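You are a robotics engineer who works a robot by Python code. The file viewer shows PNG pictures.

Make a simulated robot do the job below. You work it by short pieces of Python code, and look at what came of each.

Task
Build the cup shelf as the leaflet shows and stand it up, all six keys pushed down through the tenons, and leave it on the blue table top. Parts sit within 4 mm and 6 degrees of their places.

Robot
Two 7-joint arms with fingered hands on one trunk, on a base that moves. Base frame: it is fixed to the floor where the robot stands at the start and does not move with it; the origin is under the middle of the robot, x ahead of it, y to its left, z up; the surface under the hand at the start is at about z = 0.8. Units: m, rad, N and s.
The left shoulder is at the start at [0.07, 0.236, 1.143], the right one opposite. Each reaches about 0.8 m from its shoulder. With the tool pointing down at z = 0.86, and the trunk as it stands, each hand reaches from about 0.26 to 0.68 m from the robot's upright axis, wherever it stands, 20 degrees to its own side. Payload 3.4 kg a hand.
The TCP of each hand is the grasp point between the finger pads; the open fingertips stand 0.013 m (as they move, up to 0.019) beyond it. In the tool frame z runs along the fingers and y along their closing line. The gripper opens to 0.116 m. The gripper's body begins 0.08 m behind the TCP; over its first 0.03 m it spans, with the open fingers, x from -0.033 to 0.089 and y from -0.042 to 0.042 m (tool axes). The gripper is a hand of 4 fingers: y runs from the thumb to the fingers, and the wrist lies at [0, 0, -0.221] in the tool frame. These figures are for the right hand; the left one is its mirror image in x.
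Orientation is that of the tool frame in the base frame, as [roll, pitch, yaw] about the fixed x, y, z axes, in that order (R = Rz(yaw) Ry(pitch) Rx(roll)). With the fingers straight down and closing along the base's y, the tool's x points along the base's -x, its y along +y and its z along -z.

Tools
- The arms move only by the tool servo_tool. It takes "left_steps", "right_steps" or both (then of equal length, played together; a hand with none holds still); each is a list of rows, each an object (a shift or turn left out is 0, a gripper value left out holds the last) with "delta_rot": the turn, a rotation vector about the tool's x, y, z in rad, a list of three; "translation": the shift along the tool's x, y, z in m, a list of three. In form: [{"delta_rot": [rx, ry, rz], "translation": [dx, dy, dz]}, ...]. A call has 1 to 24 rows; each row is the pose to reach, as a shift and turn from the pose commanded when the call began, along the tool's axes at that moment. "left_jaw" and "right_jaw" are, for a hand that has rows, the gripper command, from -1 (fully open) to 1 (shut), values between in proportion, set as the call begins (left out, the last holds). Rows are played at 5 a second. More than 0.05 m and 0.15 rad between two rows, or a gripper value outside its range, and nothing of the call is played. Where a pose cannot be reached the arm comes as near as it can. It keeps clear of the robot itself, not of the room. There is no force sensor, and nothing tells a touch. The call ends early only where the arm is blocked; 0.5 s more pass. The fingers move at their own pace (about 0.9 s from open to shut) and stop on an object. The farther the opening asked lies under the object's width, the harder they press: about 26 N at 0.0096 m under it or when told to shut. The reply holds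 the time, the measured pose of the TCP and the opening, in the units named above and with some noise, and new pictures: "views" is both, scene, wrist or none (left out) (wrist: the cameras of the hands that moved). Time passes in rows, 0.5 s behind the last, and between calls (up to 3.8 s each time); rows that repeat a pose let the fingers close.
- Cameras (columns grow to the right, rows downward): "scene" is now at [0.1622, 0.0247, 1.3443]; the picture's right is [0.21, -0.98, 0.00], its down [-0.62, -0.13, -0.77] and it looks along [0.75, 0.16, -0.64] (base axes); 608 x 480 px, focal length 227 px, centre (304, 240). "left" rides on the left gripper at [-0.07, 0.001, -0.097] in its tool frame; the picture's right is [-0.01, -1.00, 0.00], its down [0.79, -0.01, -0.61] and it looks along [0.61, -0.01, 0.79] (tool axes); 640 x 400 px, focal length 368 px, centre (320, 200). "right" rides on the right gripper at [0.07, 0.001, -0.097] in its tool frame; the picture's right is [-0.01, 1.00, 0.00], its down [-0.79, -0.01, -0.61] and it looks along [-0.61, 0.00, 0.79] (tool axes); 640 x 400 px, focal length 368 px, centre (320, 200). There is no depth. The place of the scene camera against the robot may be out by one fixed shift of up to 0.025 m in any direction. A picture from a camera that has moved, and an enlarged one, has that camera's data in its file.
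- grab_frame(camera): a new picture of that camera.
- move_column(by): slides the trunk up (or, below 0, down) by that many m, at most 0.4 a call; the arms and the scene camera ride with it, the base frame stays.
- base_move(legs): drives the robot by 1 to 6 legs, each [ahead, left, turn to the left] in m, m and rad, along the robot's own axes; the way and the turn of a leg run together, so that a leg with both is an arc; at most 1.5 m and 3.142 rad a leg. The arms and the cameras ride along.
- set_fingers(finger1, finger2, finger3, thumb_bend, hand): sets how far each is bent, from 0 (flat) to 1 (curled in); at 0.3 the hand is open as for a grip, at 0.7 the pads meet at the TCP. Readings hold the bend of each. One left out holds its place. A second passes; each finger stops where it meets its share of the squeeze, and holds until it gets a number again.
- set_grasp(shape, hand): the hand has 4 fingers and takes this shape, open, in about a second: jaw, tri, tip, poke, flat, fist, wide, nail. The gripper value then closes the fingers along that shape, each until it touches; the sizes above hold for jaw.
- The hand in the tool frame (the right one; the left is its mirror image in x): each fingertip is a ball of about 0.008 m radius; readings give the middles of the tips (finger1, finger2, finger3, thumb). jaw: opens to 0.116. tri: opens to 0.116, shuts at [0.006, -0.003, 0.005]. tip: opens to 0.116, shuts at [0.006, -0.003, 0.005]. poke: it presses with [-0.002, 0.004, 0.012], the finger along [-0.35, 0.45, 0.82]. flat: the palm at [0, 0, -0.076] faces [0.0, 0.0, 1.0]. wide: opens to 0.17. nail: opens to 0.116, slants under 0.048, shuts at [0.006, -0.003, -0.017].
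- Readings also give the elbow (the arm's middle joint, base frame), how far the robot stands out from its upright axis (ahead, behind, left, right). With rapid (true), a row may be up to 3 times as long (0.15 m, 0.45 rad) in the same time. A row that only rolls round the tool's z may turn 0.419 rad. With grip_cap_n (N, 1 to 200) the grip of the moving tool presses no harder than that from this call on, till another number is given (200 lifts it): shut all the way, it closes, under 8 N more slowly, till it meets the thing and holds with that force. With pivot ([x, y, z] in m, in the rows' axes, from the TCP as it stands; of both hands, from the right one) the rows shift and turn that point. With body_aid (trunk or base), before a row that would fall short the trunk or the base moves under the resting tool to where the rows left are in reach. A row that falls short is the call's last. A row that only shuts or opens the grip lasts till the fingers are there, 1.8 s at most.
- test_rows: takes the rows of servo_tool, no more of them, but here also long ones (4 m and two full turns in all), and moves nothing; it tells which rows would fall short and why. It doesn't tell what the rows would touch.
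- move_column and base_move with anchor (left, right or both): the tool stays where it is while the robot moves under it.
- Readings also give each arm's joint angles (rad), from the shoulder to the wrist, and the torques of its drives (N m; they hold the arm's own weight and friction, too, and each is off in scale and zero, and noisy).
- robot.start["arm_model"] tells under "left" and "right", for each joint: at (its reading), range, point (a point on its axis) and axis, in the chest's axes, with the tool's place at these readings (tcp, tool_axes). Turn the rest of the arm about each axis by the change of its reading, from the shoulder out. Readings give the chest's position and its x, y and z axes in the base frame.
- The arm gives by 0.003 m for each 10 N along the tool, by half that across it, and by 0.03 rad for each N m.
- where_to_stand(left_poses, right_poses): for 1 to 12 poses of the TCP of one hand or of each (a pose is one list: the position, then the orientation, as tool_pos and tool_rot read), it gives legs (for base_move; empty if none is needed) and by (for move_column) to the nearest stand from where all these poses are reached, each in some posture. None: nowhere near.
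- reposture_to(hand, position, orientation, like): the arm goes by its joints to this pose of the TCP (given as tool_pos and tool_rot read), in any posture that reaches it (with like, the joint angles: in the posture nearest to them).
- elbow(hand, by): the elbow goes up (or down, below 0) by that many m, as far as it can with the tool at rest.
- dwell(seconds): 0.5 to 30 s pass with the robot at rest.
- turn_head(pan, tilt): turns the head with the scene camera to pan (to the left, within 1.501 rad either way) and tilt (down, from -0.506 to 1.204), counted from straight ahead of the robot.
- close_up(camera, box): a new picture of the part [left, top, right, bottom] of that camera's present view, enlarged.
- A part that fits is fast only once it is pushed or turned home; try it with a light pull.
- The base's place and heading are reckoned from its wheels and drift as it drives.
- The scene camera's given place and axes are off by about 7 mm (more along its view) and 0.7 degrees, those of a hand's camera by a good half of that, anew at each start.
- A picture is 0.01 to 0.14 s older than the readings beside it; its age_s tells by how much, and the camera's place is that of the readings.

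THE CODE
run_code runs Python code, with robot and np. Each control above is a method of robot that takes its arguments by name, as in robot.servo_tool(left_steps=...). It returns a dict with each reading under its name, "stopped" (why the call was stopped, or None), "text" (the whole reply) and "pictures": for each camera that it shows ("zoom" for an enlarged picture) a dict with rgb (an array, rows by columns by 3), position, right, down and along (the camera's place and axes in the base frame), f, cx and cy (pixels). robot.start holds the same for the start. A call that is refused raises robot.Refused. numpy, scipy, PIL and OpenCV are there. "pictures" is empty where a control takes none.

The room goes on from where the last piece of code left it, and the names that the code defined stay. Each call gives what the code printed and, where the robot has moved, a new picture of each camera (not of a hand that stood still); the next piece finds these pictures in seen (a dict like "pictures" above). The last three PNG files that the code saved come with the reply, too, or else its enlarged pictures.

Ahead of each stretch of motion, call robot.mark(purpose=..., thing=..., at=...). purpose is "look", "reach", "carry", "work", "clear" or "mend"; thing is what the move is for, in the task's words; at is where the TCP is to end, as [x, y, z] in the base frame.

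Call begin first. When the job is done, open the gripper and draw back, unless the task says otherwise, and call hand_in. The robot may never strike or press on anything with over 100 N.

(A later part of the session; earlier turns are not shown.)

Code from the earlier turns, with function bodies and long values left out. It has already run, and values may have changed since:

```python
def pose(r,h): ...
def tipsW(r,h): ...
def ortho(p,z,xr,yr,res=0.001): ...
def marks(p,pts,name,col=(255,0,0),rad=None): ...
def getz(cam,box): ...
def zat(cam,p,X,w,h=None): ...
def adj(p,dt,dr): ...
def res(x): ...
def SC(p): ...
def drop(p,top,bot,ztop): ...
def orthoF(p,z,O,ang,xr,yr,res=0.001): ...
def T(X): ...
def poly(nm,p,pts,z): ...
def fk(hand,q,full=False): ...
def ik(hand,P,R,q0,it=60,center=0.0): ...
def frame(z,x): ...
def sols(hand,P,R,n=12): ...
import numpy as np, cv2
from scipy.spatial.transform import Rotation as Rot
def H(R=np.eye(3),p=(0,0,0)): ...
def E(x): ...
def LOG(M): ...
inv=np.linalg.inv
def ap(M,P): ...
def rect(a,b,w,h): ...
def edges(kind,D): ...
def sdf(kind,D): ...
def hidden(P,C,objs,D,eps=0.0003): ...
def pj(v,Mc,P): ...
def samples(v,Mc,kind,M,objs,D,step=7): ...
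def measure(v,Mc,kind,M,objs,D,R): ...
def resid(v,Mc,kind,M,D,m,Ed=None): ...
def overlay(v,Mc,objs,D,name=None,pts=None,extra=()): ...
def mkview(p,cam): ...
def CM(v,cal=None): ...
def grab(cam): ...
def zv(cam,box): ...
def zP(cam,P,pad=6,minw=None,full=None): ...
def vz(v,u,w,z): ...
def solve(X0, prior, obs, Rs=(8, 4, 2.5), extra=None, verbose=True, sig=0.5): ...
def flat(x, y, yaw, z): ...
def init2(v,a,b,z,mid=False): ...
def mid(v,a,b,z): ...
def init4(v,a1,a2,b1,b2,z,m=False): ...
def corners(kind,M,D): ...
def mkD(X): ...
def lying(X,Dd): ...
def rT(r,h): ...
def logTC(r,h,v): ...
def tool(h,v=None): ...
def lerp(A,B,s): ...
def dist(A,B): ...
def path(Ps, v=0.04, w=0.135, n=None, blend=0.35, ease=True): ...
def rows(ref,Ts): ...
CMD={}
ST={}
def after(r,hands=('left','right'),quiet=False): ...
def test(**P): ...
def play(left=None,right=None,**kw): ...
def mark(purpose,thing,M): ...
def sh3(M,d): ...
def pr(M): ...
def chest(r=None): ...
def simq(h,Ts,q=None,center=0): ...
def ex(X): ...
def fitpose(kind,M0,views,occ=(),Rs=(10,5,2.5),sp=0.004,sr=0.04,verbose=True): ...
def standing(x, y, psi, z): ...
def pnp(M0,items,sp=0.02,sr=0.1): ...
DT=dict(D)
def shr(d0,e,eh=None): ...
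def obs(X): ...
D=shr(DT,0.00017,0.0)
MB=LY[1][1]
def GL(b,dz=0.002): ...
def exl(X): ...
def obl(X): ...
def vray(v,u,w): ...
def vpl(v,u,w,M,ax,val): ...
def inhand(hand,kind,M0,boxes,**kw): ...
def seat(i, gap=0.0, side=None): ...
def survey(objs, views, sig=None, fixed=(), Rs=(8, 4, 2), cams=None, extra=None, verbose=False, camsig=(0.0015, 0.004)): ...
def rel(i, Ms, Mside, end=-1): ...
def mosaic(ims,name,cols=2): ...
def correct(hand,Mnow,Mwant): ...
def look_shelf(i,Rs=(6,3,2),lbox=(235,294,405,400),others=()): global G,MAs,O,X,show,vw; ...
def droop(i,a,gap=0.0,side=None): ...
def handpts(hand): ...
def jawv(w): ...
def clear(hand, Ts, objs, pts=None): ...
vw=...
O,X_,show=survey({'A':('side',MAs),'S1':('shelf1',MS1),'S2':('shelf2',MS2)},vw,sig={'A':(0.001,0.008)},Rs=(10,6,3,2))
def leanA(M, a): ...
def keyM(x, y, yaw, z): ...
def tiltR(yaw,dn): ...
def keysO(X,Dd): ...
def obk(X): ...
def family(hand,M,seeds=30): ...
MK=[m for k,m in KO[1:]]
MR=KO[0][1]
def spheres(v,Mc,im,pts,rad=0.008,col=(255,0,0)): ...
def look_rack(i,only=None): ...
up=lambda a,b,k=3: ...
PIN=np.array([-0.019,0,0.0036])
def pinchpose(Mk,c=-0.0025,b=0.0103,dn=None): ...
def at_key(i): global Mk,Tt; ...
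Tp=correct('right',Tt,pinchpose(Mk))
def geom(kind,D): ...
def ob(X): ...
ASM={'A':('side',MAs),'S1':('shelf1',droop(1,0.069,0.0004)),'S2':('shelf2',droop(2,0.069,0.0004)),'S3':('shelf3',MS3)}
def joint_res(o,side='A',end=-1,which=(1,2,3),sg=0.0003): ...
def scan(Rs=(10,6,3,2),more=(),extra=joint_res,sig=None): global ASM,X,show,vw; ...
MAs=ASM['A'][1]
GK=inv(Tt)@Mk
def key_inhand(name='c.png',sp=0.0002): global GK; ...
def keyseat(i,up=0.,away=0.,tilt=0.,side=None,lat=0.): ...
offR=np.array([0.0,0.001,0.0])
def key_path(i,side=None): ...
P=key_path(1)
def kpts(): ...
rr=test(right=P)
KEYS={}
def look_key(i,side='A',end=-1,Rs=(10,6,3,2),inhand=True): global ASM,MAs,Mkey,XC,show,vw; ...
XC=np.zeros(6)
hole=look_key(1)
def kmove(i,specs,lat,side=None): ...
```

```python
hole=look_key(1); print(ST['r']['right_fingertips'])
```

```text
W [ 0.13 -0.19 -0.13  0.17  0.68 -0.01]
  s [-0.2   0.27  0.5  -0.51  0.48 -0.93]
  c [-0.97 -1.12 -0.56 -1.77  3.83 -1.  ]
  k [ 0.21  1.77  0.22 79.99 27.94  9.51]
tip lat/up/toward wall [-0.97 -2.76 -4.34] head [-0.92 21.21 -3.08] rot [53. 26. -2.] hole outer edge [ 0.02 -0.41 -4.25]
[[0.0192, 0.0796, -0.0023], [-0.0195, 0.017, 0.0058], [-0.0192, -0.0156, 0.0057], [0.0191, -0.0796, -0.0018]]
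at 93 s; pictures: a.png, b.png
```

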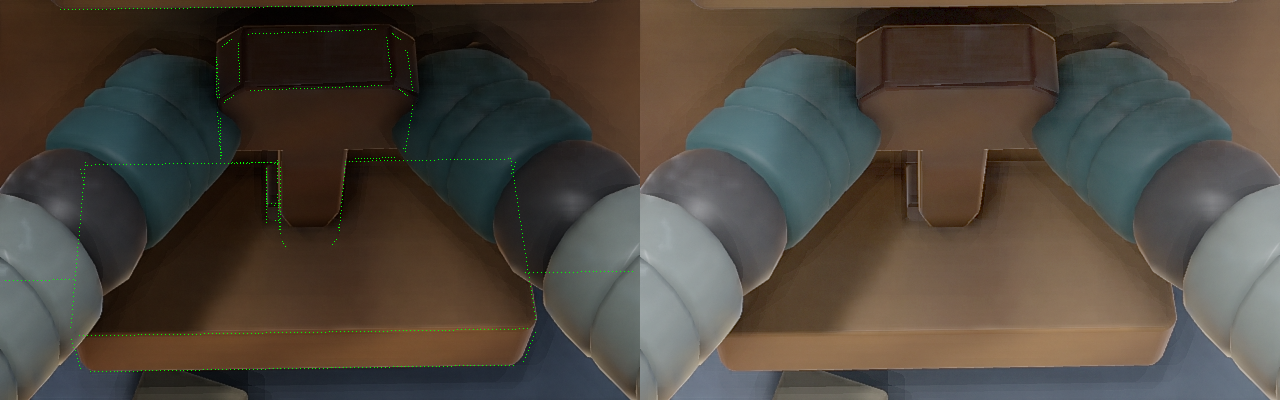

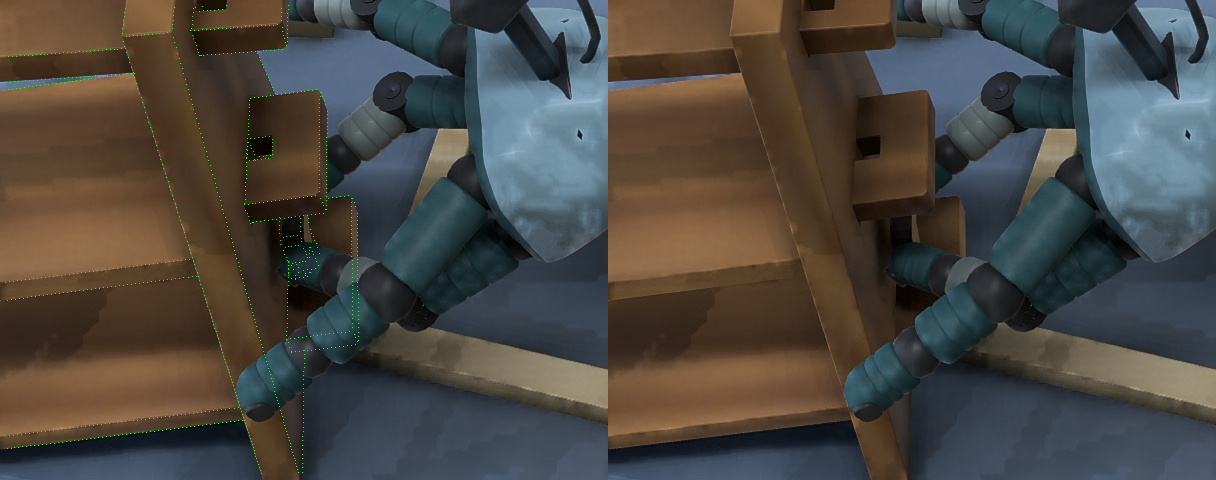

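```python
GK0=GK.copy(); GK=GK0@H(p=(0,0.0055,0))
hole=look_key(1,inhand=False)
T_=CM(vw[0])@E(XC)@inv(CM(vw[0]))@tool('right',vw[0]);GK=inv(T_)@Mkey
print('pinch in key',ap(inv(GK),PIN)*1000,'tips from wall',(ap(inv(MAs)@T_,np.array(ST['r']['right_fingertips'])-[0,0,0.0014])[:,2]-0.007)*1000)
z=zv('right',[280,178,387,245]);z2=zP('scene',Mkey[:3,3],minw=50);mosaic([255*(z['rgb']/255.)**0.6,255*(z2['rgb']/255.)**0.6],'c.png')
```

```text
W [-0.04  0.05 -0.04  0.22  0.09 -0.02]
  s [ 0.05 -0.    0.01 -0.07  0.35 -0.53]
  c [-1.01 -1.14 -0.54 -1.54  3.75 -0.8 ]
  k [ -0.02  -0.04   0.01 -22.59  -1.14   9.93]
tip lat/up/toward wall [-1.12  0.88 -2.16] head [-1.1  24.85 -3.36] rot [-50.  -3.  -1.] hole outer edge [ 0.04 -0.39 -4.25]
pinch in key [-0.2084  5.3681 -3.5883] tips from wall [ 5.9454 11.11   10.7638  3.8699]
at 93 s; pictures: a.png, b.png, c.png
```

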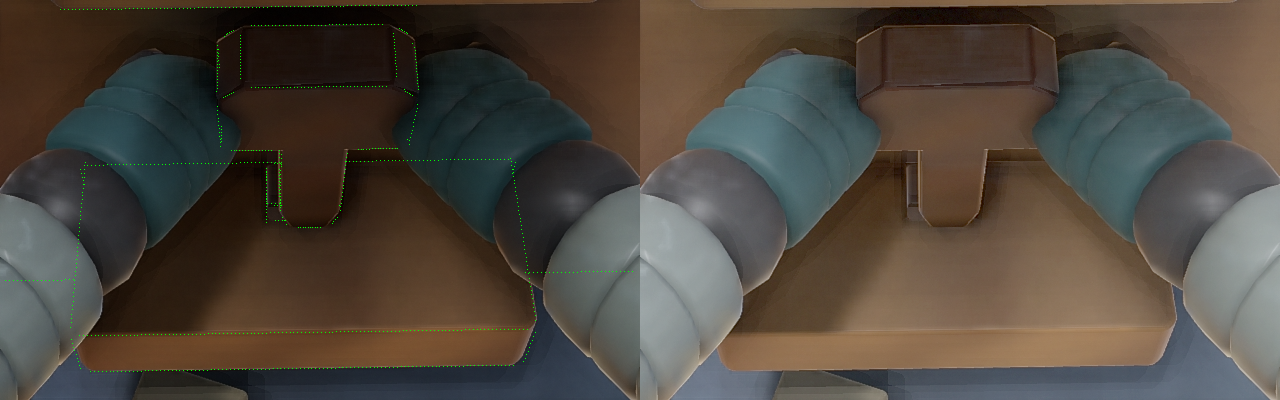

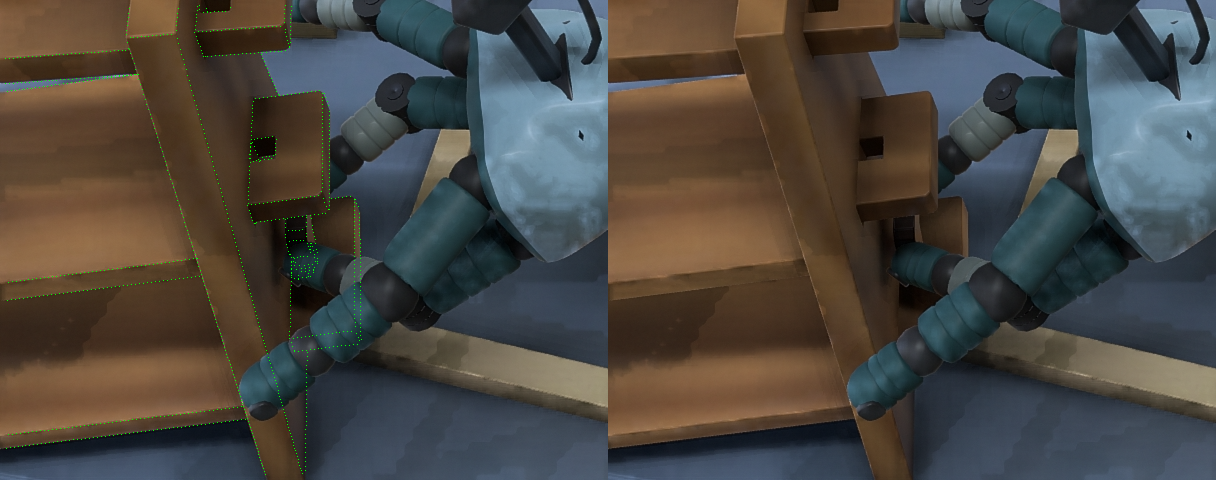

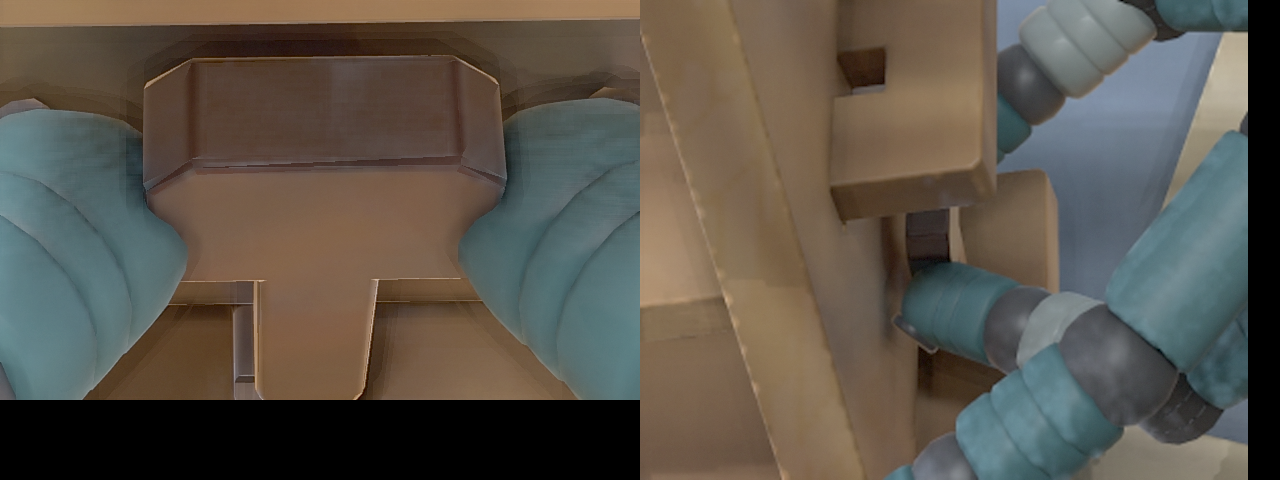

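```python
mark('mend','key 1',keyseat(1)@inv(GK))
r=play(right=kmove(1,[(0.027,0.002,0.05),(0.027,0.0,0.045),(0.027,-0.0003,0.045)],hole[0]))
```

```text
right pos [0.6119 0.154  0.89  ] err mm [ 1.67 -4.42  0.24] mrad [-6.7 -6.3  2.4] open 0.1443 q [0.454, 0.106, -0.668, 1.599, -1.745, 1.272, -2.66]
t 94.2 chest [0.2022, 0.0759, 1.1441]
at 94 s; pictures: scene
```

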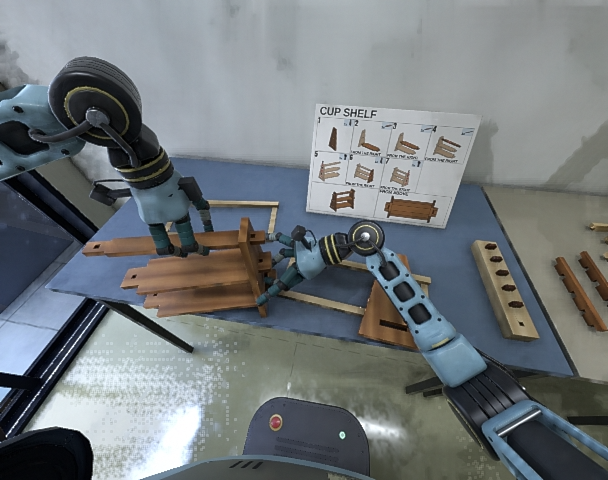

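```python
def upd():
    global GK,Ttrue
    Ttrue=CM(vw[0])@E(XC)@inv(CM(vw[0]))@tool('right',vw[0]);GK=inv(Ttrue)@Mkey
    print('pinch in key',np.round(ap(inv(GK),PIN)*1000,1),'tips from wall',np.round((ap(inv(ASM[SD][1])@Ttrue,np.array(ST['r']['right_fingertips'])-[0,0,0.0014])[:,2]-0.007)*1000,1))
SD='A';hole=look_key(1);upd()
```

```text
W [-0.66  0.46 -2.03  8.28  0.48 -1.38]
  s [ 1.17  0.54 -1.72  0.47 -0.21  1.7 ]
  c [-0.3  -1.52  1.14 -1.63  1.77  0.4 ]
  k [ -0.16  -0.4   -0.05 -12.26   4.06   2.96]
tip lat/up/toward wall [-0.7   0.76 -2.27] head [-0.82 24.73 -3.35] rot [-45.   3.   5.] hole outer edge [-1.37 -2.21 -3.84]
pinch in key [-0.   5.8 -3.5] tips from wall [ 5.  10.9 11.3  3.2]
at 94 s; pictures: a.png, b.png
```

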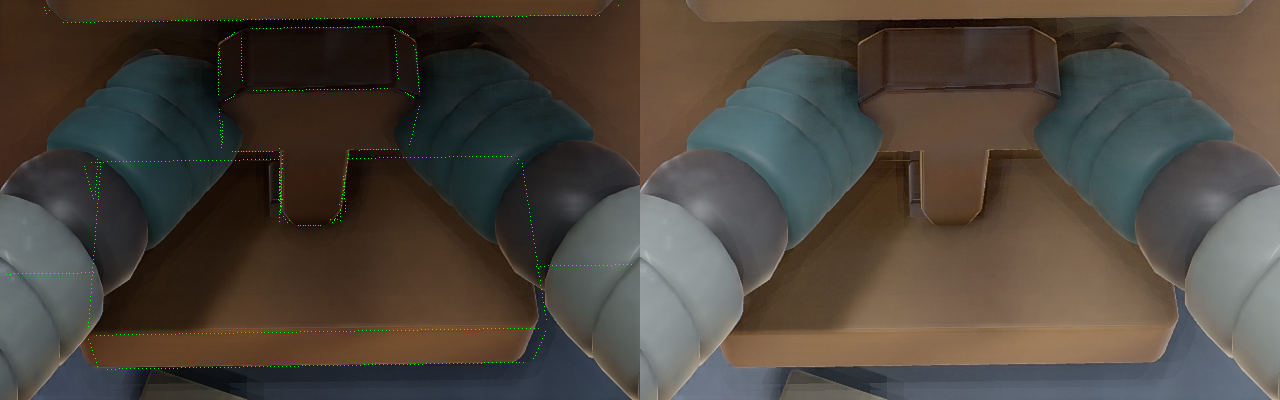

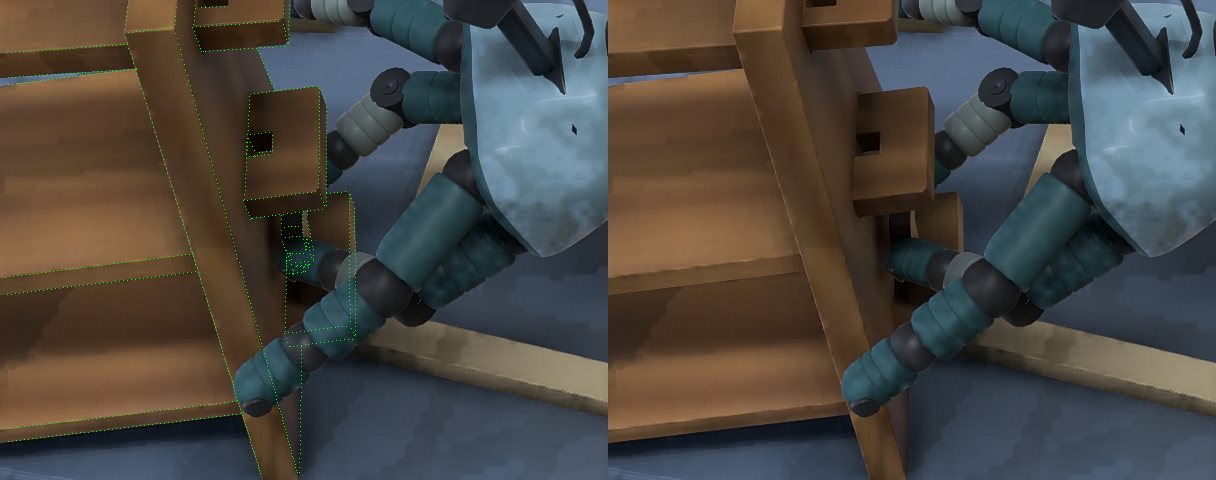

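```python
def renom(side='A'):
    for i in(1,2): ASM['S%d'%i]=('shelf%d'%i,droop(i,0.069,0.0001,ASM['A'][1]))
renom()
n_=MAs[:3,2];a_=-MAs[:3,0]
pin=ap(Ttrue,PIN)
def rot_about(pt,axis,ang): return H(p=pt)@H(Rot.from_rotvec(np.array(axis)*ang).as_matrix())@H(p=-np.array(pt))
base=CMD['right']
P=[sh3(rot_about(pin,a_,-an)@base,n_*b+a_*l+np.array([0,0,u])) for an,b,l,u in[(0.0,0.003,-0.0002,0.0005),(0.045,0.0036,-0.0004,0.001),(0.088,0.0036,-0.0004,0.0008)]]
print(ap(inv(keyseat(1))@rot_about(pin,a_,-0.088)@Mkey,[0,-.024,0]))
r=play(right=P)
```

```text
[-0.0007  0.0013  0.0003]
right pos [0.61   0.1521 0.8908] err mm [-1.99 -1.28 -0.34] mrad [-3.7 -8.2  1.6] open 0.1443 q [0.412, 0.105, -0.632, 1.576, -1.669, 1.255, -2.749]
t 95.1 chest [0.2028, 0.0772, 1.1436]
at 95 s; pictures: scene, right
```

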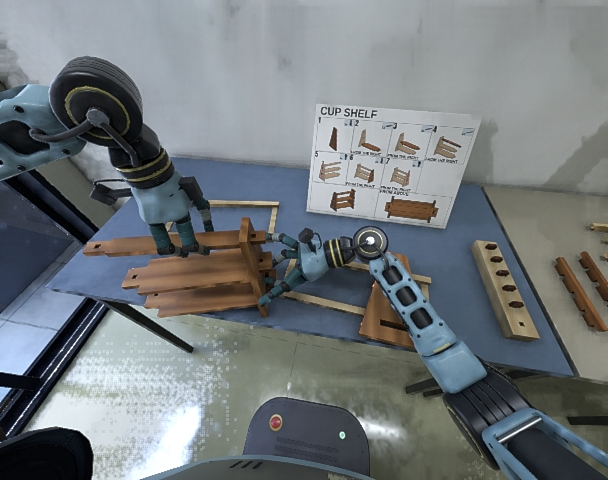

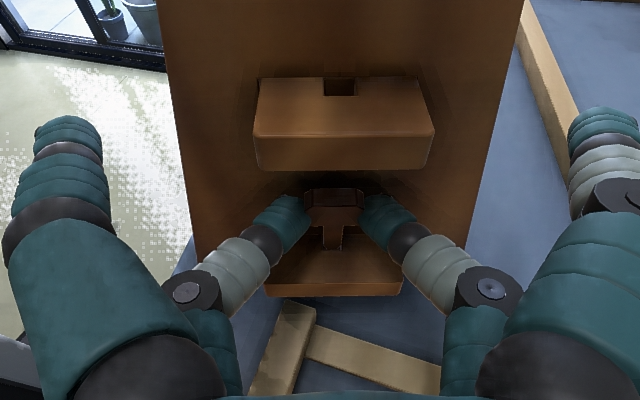

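```python
import inspect
_lk=look_key
def look_key(i,side='A',end=-1,Rs=(12,6,3,2),inhand=True,ss=0.00015):
    global ASM,MAs,Mkey,XC,vw,show
    v=grab('right');T_=tool('right',v);Mk0=T_@GK;vf=grab('scene');A_=ASM[side][1]
    vz_=zv('right',[255,180,415,300]);vm=zv('right',[200,70,470,300])
    vw=[v,vm,vz_,zP('scene',ap(A_,[0,DT['z%d'%i]+0.025,0.015]),full=vf),zP('scene',ap(A_,[0,.19,0]),full=vf)]
    names=list(ASM)
    def OB(X):
        W_=A_@E(X['W'])@inv(A_);return {n:(ASM[n][0],W_@ASM[n][1]@(H(p=(0,end*.13,0))@E(X['s'])@H(p=(0,-end*.13,0)) if n=='S%d'%i else np.eye(4))) for n in names},W_
    def ob(X):
        o,W_=OB(X);Mc=CM(v)@E(X['c']);key=('key',Mc@inv(CM(v))@Mk0@E(X['k']))
        ks=[('key',W_@m) for m in KEYS.values()]
        return D,[(w,Mc if w['cam']=='right' else CM(w),[o[side]]+[o['S%d'%j] for j in((1,2,3) if w['cam']=='right' else (1,2))]+[key],ks+[o[n] for n in o if n!=side and n[0]!='S']+([] if w['cam']=='right' else [o['S3']])) for w in vw]
    X0_=dict(W=np.zeros(6),s=np.zeros(6),c=XC.copy(),k=np.zeros(6))
    p_=dict(W=(0,np.r_[[.002]*3,[.01]*3]),s=(0,np.r_[[ss]*3,[.003]*3]),c=(0,np.r_[[.002]*3,[.005]*3]),k=(0,np.r_[[.0003]*3,[.03]*3] if inhand else np.r_[[.002]*3,[.05]*3]))
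    X,sd=solve(X0_,p_,ob,Rs=Rs,verbose=False)
    for n in X: print(' ',n,np.round(X[n]*1000,2))
    _,o=ob(X);ASM,W_=OB(X);XC=X['c'];MAs=ASM['A'][1];Mkey=o[0][2][-1][1]
    for n in KEYS: KEYS[n]=W_@KEYS[n]
    Ks=keyseat(i,side=ASM[side][1]);R_=inv(Ks)@Mkey;Ms=ASM['S%d'%i][1]
    hole=ap(inv(Ks)@Ms,[0,end*(0.115+0.0235),0.006])
    print('tip lat/up/toward wall',np.round(ap(R_,[0,-0.024,0])*1000,2),'head',np.round(R_[:3,3]*1000,2),'rot',np.round(LOG(R_)[3:]*1000),'hole outer edge',np.round(hole*1000,2))
    mosaic([overlay(vw[2],o[2][1],o[2][2],D,extra=o[2][3]),(255*(vw[2]['rgb']/255.)**0.6)],'a.png');mosaic([overlay(vw[3],o[3][1],o[3][2],D,extra=o[3][3]),vw[3]['rgb']],'b.png')
    upd();return hole
XC=np.array([-1,-1.1,-0.3,-1.5,3,-0.8])/1000
hole=look_key(1)
```

```text
W [ 0.89 -0.6   0.45 -2.66  0.56  1.71]
  s [ 0.06  0.08 -0.75 -8.27  1.46 -1.29]
  c [ 1.07 -0.22  1.64 -1.87  6.34  1.94]
  k [ 0.13 -0.36 -0.08 25.8  -1.89 -0.36]
tip lat/up/toward wall [ 0.41  1.04 -0.39] head [ 0.39 24.89 -3.06] rot [-112.   -3.    1.] hole outer edge [-0.06 -0.4  -4.13]
pinch in key [-0.2  6.1 -3.5] tips from wall [ 9.2 11.2 10.1  6.5]
at 95 s; pictures: a.png, b.png
```

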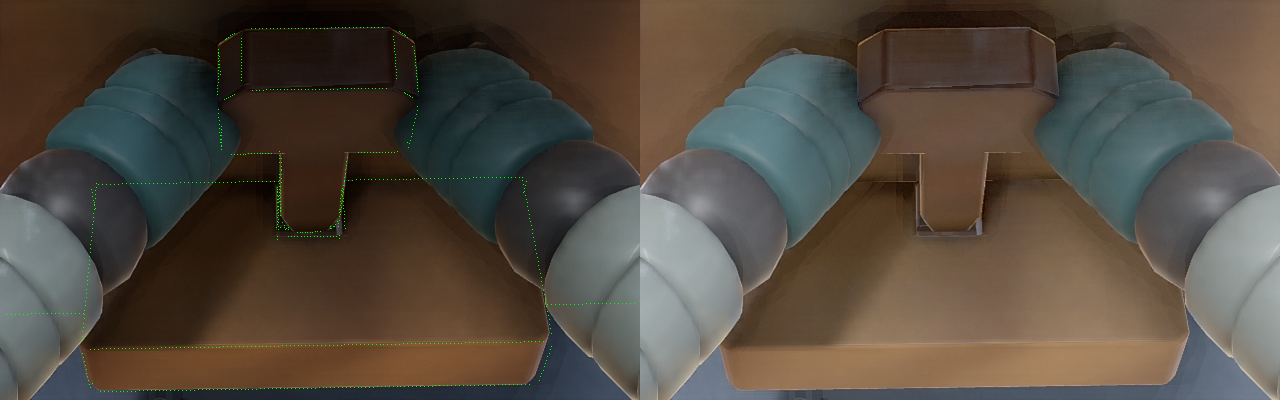

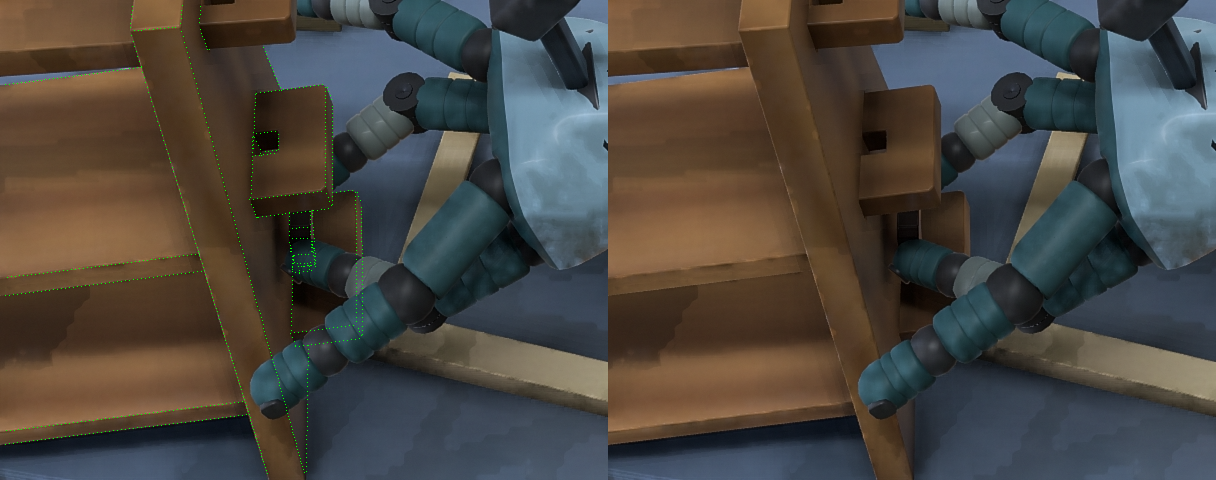

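```python
b_=MAs[:3,1];n_=MAs[:3,2];a_=-MAs[:3,0];base=CMD['right']
mark('work','key 1',keyseat(1)@inv(GK))
r=play(right=[sh3(base,-b_*d-a_*0.0002) for d in(0.002,0.0045,0.007,0.009)])
```

```text
right pos [0.6115 0.1532 0.8817] err mm [-0.71 -0.01 -0.46] mrad [ -4.2 -11.6   1.7] open 0.1443 q [0.405, 0.105, -0.634, 1.553, -1.663, 1.25, -2.779]
t 96.3 chest [0.2028, 0.0771, 1.1437]
at 96 s; pictures: scene, right
```

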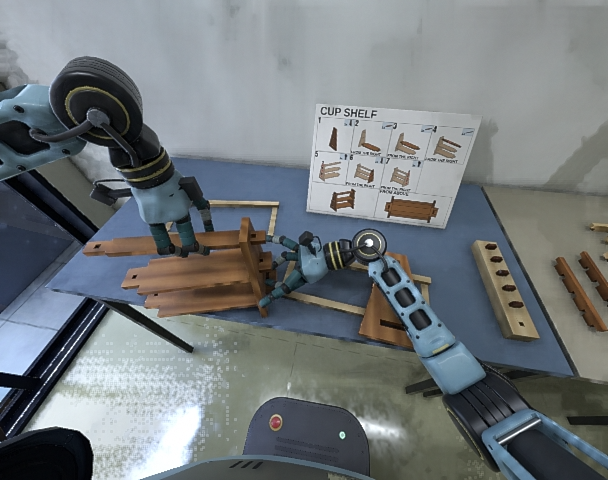

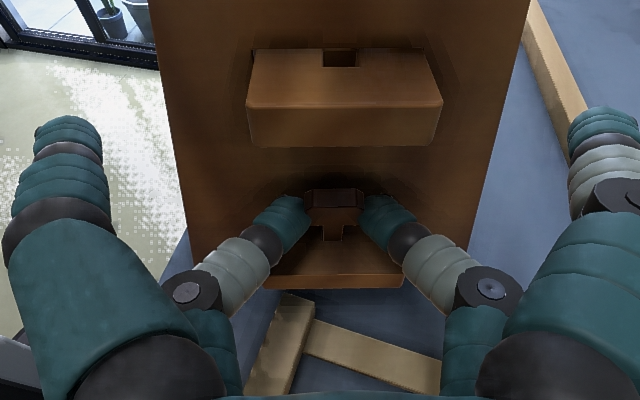

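```python
hole=look_key(1)
```

```text
W [ 0.53 -0.27  0.15  0.16 -0.45  1.91]
  s [-0.89  0.18  0.83 -4.26 -1.16 -2.96]
  c [-0.42  1.53  1.12  7.52 12.12 -1.87]
  k [  0.01   0.33   0.11 -31.75   2.26   0.62]
tip lat/up/toward wall [-0.55 -7.13  1.11] head [-0.39 16.59 -2.51] rot [-151.   -1.   -7.] hole outer edge [ 0.86  0.45 -3.87]
pinch in key [-0.2  5.9 -3.5] tips from wall [ 9.1 10.7  9.7  6.3]
at 96 s; pictures: a.png, b.png
```

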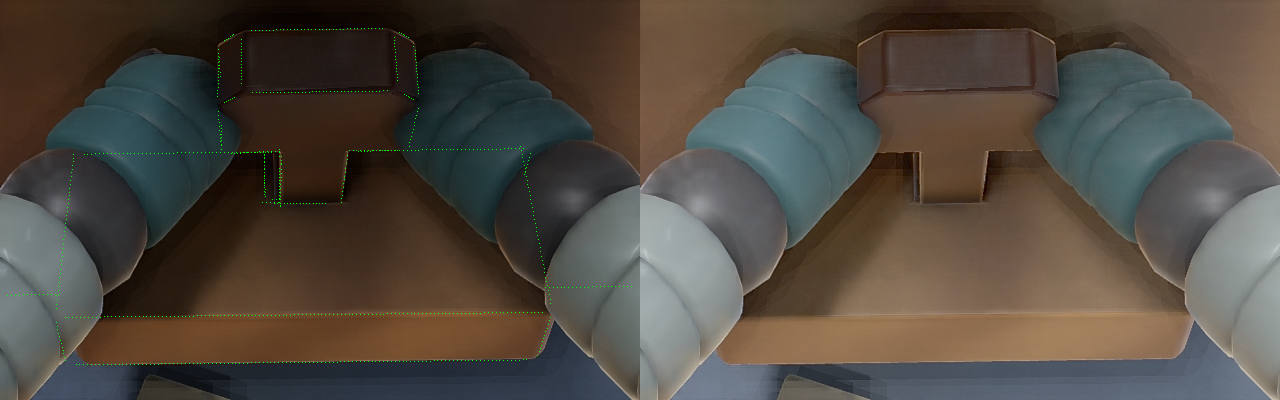

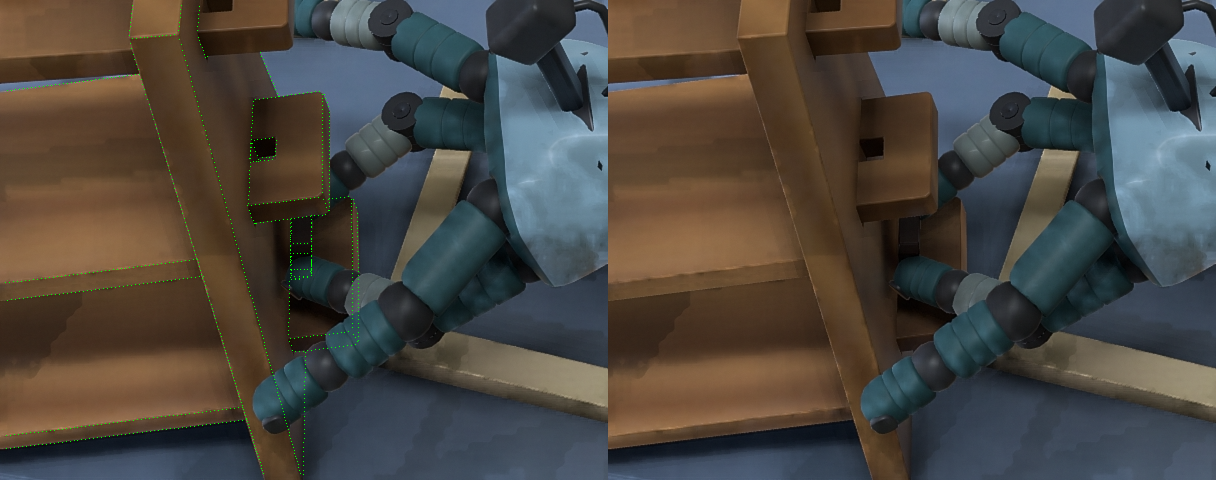

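```python
base=CMD['right']
r=play(right=[sh3(base,-b_*d) for d in(0.003,0.006,0.009)])
v1=zv('right',[255,150,415,270]);print(r['right_fingertips'])
r=robot.set_fingers(hand='right',finger2=0.575,finger3=0.575); after(r,('right',)); print(r['right_fingertips'])
v2=zv('right',[255,150,415,270]);z=zP('scene',keyseat(1)[:3,3],minw=70)
gm=lambda v:255*(v['rgb']/255.)**0.6
mosaic([gm(v1),gm(v2)],'a.png');mosaic([gm(z)],'b.png',1)
```

```text
right pos [0.6118 0.1519 0.8765] err mm [-0.58 -1.05  3.32] mrad [ 1.2 -9.4  2.9] open 0.1443 q [0.401, 0.103, -0.635, 1.534, -1.658, 1.244, -2.803]
t 97.2 chest [0.2025, 0.0767, 1.1437]
[[0.0192, 0.0796, -0.0023], [-0.0195, 0.017, 0.0058], [-0.0188, -0.0168, 0.0062], [0.0191, -0.0796, -0.0018]]
right pos [0.612  0.1511 0.8723] err mm [-0.28 -1.9  -0.87] mrad [ -2.1 -10.1   0.3] open 0.1443 q [0.398, 0.103, -0.637, 1.531, -1.66, 1.243, -2.806]
t 98.3 chest [0.2028, 0.0772, 1.1436]
[[0.0192, 0.0796, -0.0023], [-0.0189, 0.0277, 0.0047], [-0.019, -0.027, 0.0056], [0.0191, -0.0796, -0.0018]]
at 98 s; pictures: scene, right, a.png, b.png
```

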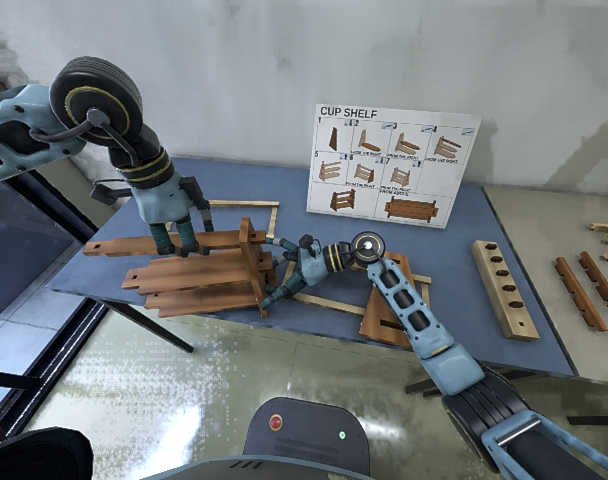

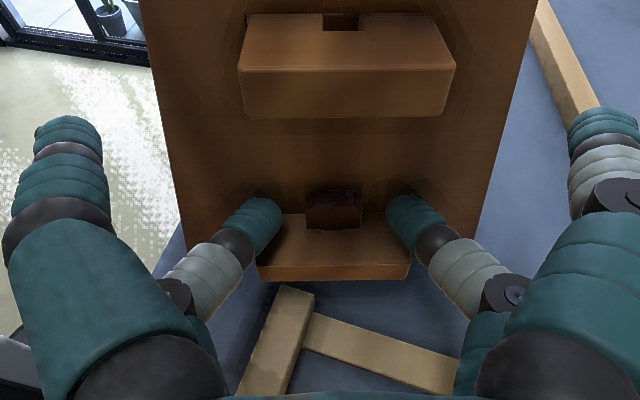

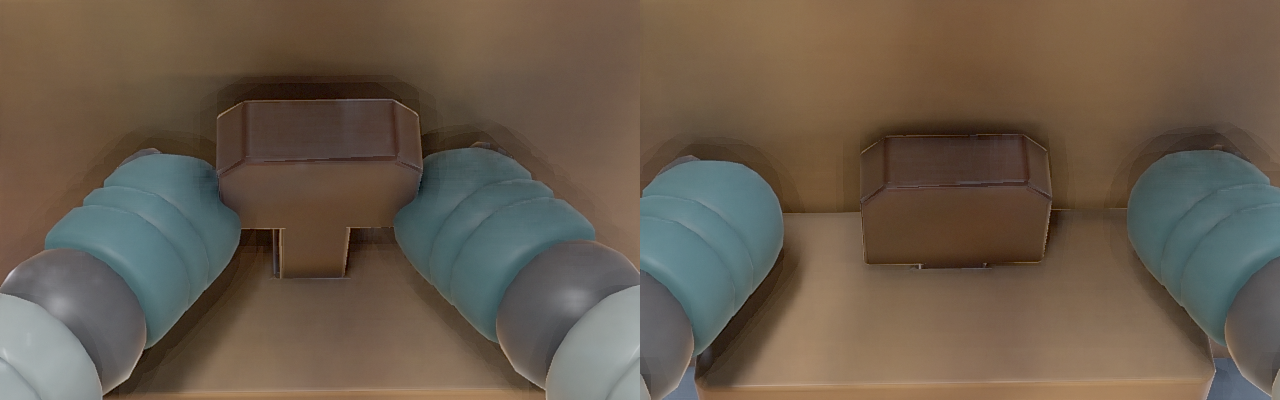

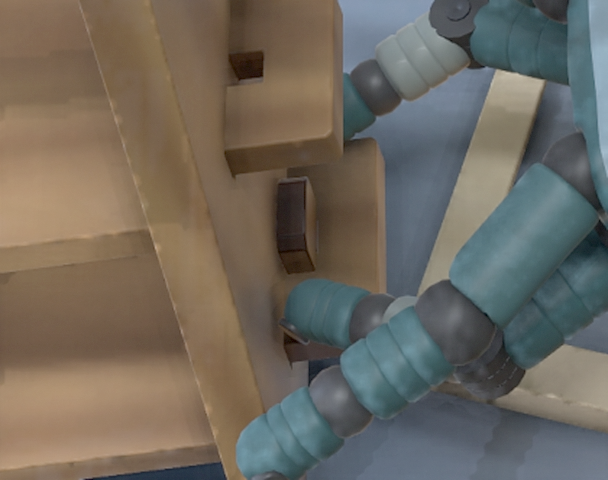

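```python
def seated(i,side='A',end=-1):
    global GK
    Tn=tool('right');Tn=CM(grab('right'))@E(XC)@inv(CM(grab('right')))@Tn
    GK=inv(Tn)@keyseat(i,side=ASM[side][1]);h_=look_key(i,side,end,inhand=False,ss=0.0003)
    print('key in shelf',np.round((ap(inv(ASM['S%d'%i][1])@Mkey,[0,0,0])-[0,end*0.134,0.006])*1000,2))
renom();XC=np.array([-0.5,-0.5,0.5,-1.5,5,-0.8])/1000
seated(1)
z=zv('right',[280,180,387,247]);mosaic([gm(z)],'c.png',1)
```

```text
W [-0.27  0.28  0.49 -2.21  3.   -0.65]
  s [-0.31  0.02 -0.41 -4.16  1.84  1.24]
  c [-0.02 -1.3   1.79 -1.84  6.93  0.55]
  k [ 0.78  1.25 -1.76 25.97 10.07  6.72]
tip lat/up/toward wall [ -0.07 -23.63  -0.61] head [-0.2   0.37 -0.03] rot [24.  5.  5.] hole outer edge [ 0.29 -0.08 -4.19]
pinch in key [ 0.  11.9 -7. ] tips from wall [ 9.1 11.8 10.   5.8]
key in shelf [ 0.5  -0.38  0.76]
at 98 s; pictures: a.png, b.png, c.png
```

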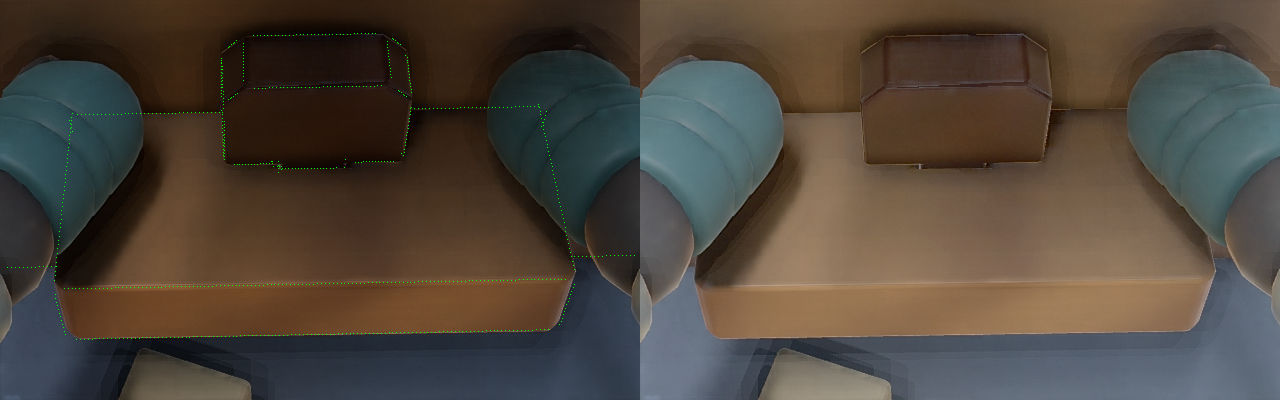

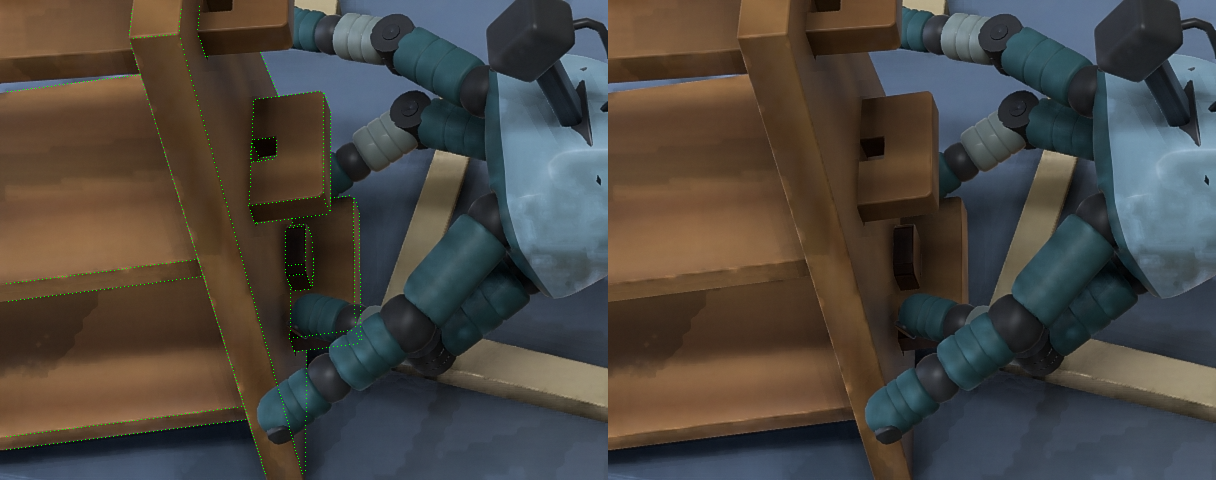

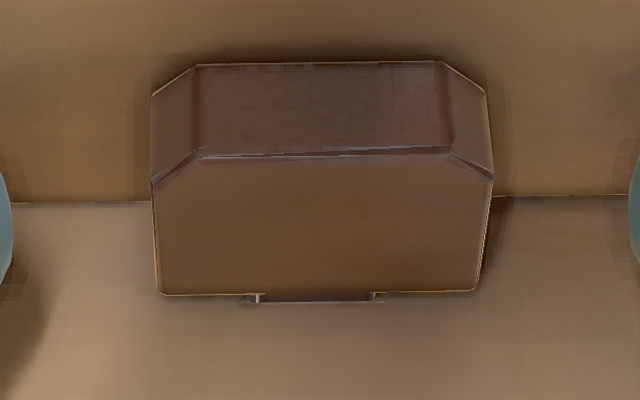

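```python
Mkey1=Mkey.copy(); k_before=ap(inv(ASM['S1'][1])@Mkey,[0,0,0])
b_=MAs[:3,1];n_=MAs[:3,2];base=CMD['right']; pb=ap(inv(Mkey)@Ttrue,PIN)[1]
up=sh3(base,b_*(0.0265-pb)+n_*0.001)
r=play(right=[lerp(base,up,0.6),up])
r=robot.set_fingers(hand='right',finger2=0.69,finger3=0.69); after(r,('right',)); print(r['right_fingertips'])
r=play(right=[sh3(up,-b_*d) for d in(0.003,0.0055,0.007)]); print(r['right_fingertips'])
v1=zv('right',[255,170,415,290]);z=zP('scene',keyseat(1)[:3,3],minw=70);mosaic([gm(v1),gm(z)],'a.png')
```

```text
right pos [0.6115 0.1519 0.887 ] err mm [-0.9  -0.49 -0.79] mrad [-4.7 -9.2  1.3] open 0.1443 q [0.401, 0.096, -0.62, 1.569, -1.679, 1.265, -2.761]
t 99.1 chest [0.2026, 0.0774, 1.1433]
right pos [0.6116 0.1518 0.887 ] err mm [-0.83 -0.57 -0.74] mrad [-3.5 -9.7  1.2] open 0.1443 q [0.401, 0.096, -0.62, 1.569, -1.679, 1.265, -2.761]
t 100.5 chest [0.2026, 0.0773, 1.1434]
[[0.0192, 0.0796, -0.0023], [-0.0187, 0.0104, 0.0052], [-0.0195, -0.0076, 0.004], [0.0191, -0.0796, -0.0018]]
right pos [0.611  0.1519 0.8828] err mm [-1.55 -0.36  2.05] mrad [ 1.8 -9.3  1.3] open 0.1443 q [0.398, 0.094, -0.62, 1.553, -1.672, 1.262, -2.779]
t 101.7 chest [0.2012, 0.0759, 1.1431]
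[[0.0192, 0.0796, -0.0023], [-0.0191, 0.0079, 0.0027], [-0.0191, -0.0084, 0.0053], [0.0191, -0.0796, -0.0018]]
at 102 s; pictures: scene, right, a.png
```

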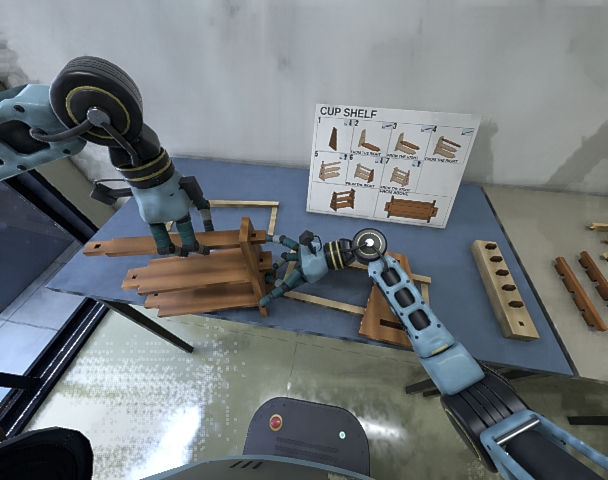

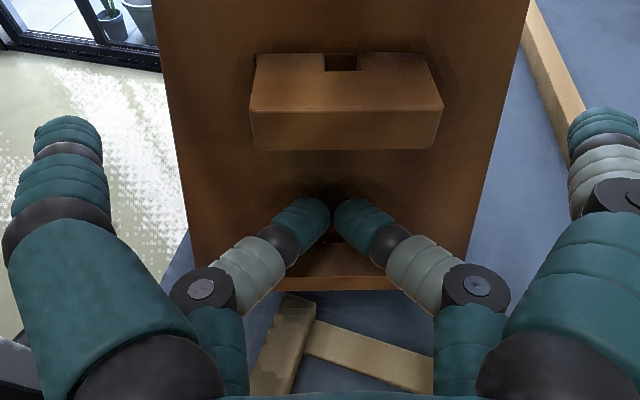

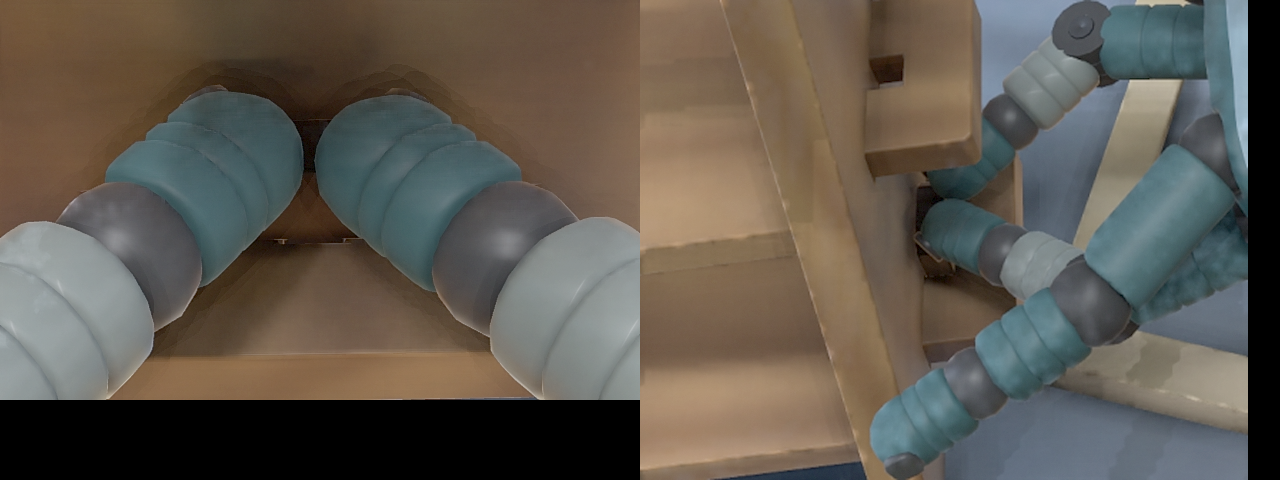

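```python
KEYS['A1']=Mkey1.copy()
PICK={0:Tp.copy()}
def to_rack(j,side='A'):
    n_=ASM[side][1][:3,2];b_=ASM[side][1][:3,1]
    Tf=sh3(PICK[j-1],MK[j][:3,3]-MK[j-1][:3,3]+np.array([-0.002,0,0.0025]))
    k1=sh3(CMD['right'],n_*0.05+np.array([0,0,0.003]))
    k3=sh3(Tf,(-0.03,0,0.03))
    k2=lerp(k1,k3,0.5);k2[:3,3]=[0.63,-0.17,max(0.925,k2[2,3])]
    return path([CMD['right'],k1,k2,k3,Tf],v=[0.02,0.043,0.043,0.015],w=0.14)
mark('clear','key 1',sh3(CMD['right'],(0,0,0.007)))
r=play(right=[sh3(up,b_*0.001)])
r=robot.set_fingers(hand='right',finger2=0.575,finger3=0.575); after(r,('right',),quiet=True)
v1=zv('right',[275,190,395,265]);mosaic([gm(v1)],'c.png',1)
def fpts(): return kpts()[len(corners('key',GK,DT)):]
P=to_rack(1);print(len(P));print(clear('right',P,[('side',MB),('krack',MR)]+[('key',m) for m in MK[1:3]]+list(ASM.values()),fpts()))
rr=test(right=P)
if rr['text'].startswith('every'):
    mark('reach','key 2',P[-1]); r=play(right=P)
```

```text
right pos [0.6106 0.1515 0.8882] err mm [-1.82 -0.96 -0.6 ] mrad [-1.9 -9.6  2.9] open 0.1443 q [0.403, 0.099, -0.621, 1.576, -1.676, 1.264, -2.754]
t 102.5 chest [0.2018, 0.0775, 1.1426]
20
[[108  95  80  69  69  58  50  54  57  57  56  54  66  88 101 116 123 119 113 111]
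 [404 385 363 332 297 254 215 180 150 126 107  86  68  54  38  33  25  15   5   1]
 [418 399 377 347 308 264 223 187 157 134 115  88  70  56  33  32  30  22  16  15]
 [424 405 383 353 307 265 227 194 169 152 125 106  89  77  66  69  65  54  42  37]
 [ 11  28  49  76 106 136 168 199 230 261 291 320 350 382 415 447 465 469 471 471]
 [ 17  21  39  70 106 141 169 198 226 254 281 308 336 365 396 427 444 446 447 447]
 [ 32  36  44  67  94 122 152 182 212 242 271 300 329 360 393 425 443 447 449 450]
 [ 54  73  96 117 133 153 176 201 229 257 285 314 344 375 408 440 458 463 467 468]]
every row is in reach
right fingertips at the last pose, as now bent (base frame): [[0.757, -0.257, 0.882], [0.735, -0.21, 0.844], [0.718, -0.159, 0.843], [0.71, -0.105, 0.88]]
right pos [ 0.6396 -0.3942  0.8621] err mm [ 1.56 -0.47 -0.52] mrad [ 0.9 -6.2  6.7] open 0.1443 q [-0.62, 0.154, 0.604, 2.26, -2.171, 0.665, -2.129]
t 108.1 chest [0.2015, 0.0746, 1.1432]
at 108 s; pictures: scene, right, c.png
```

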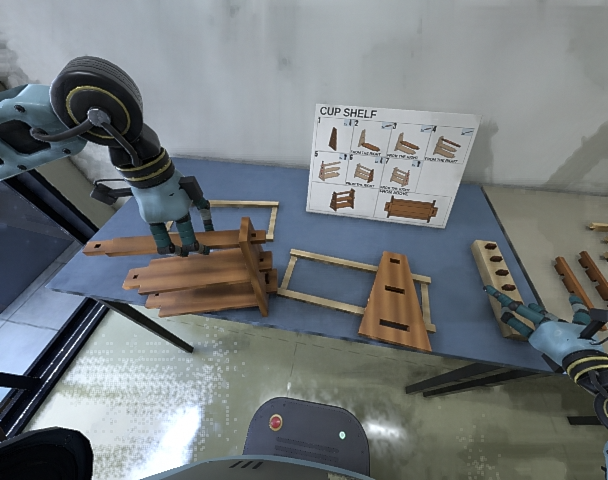

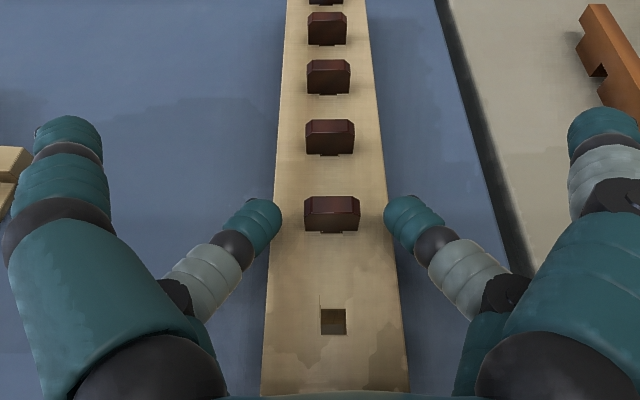

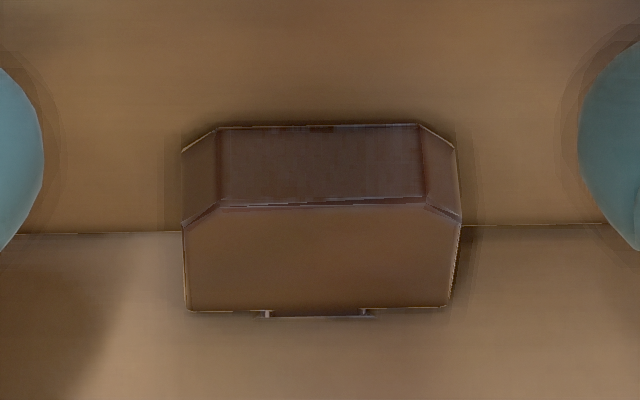

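```python
at_key(1)
```

```text
cam [ 2.41 -2.17 -0.39  0.27 -4.53  3.88] [0.23 0.15 0.12 0.88 1.46 0.95] key [ 0.0165 -0.1046 -5.0759]
pinch in key frame mm [-0.85 14.93 -5.62] tips [-27.7  15.7  -5.7  25.8  14.9  -6.4] rot mrad [ 2.4  1.5 -8.1]
at 108 s; pictures: b.png, a.png
```

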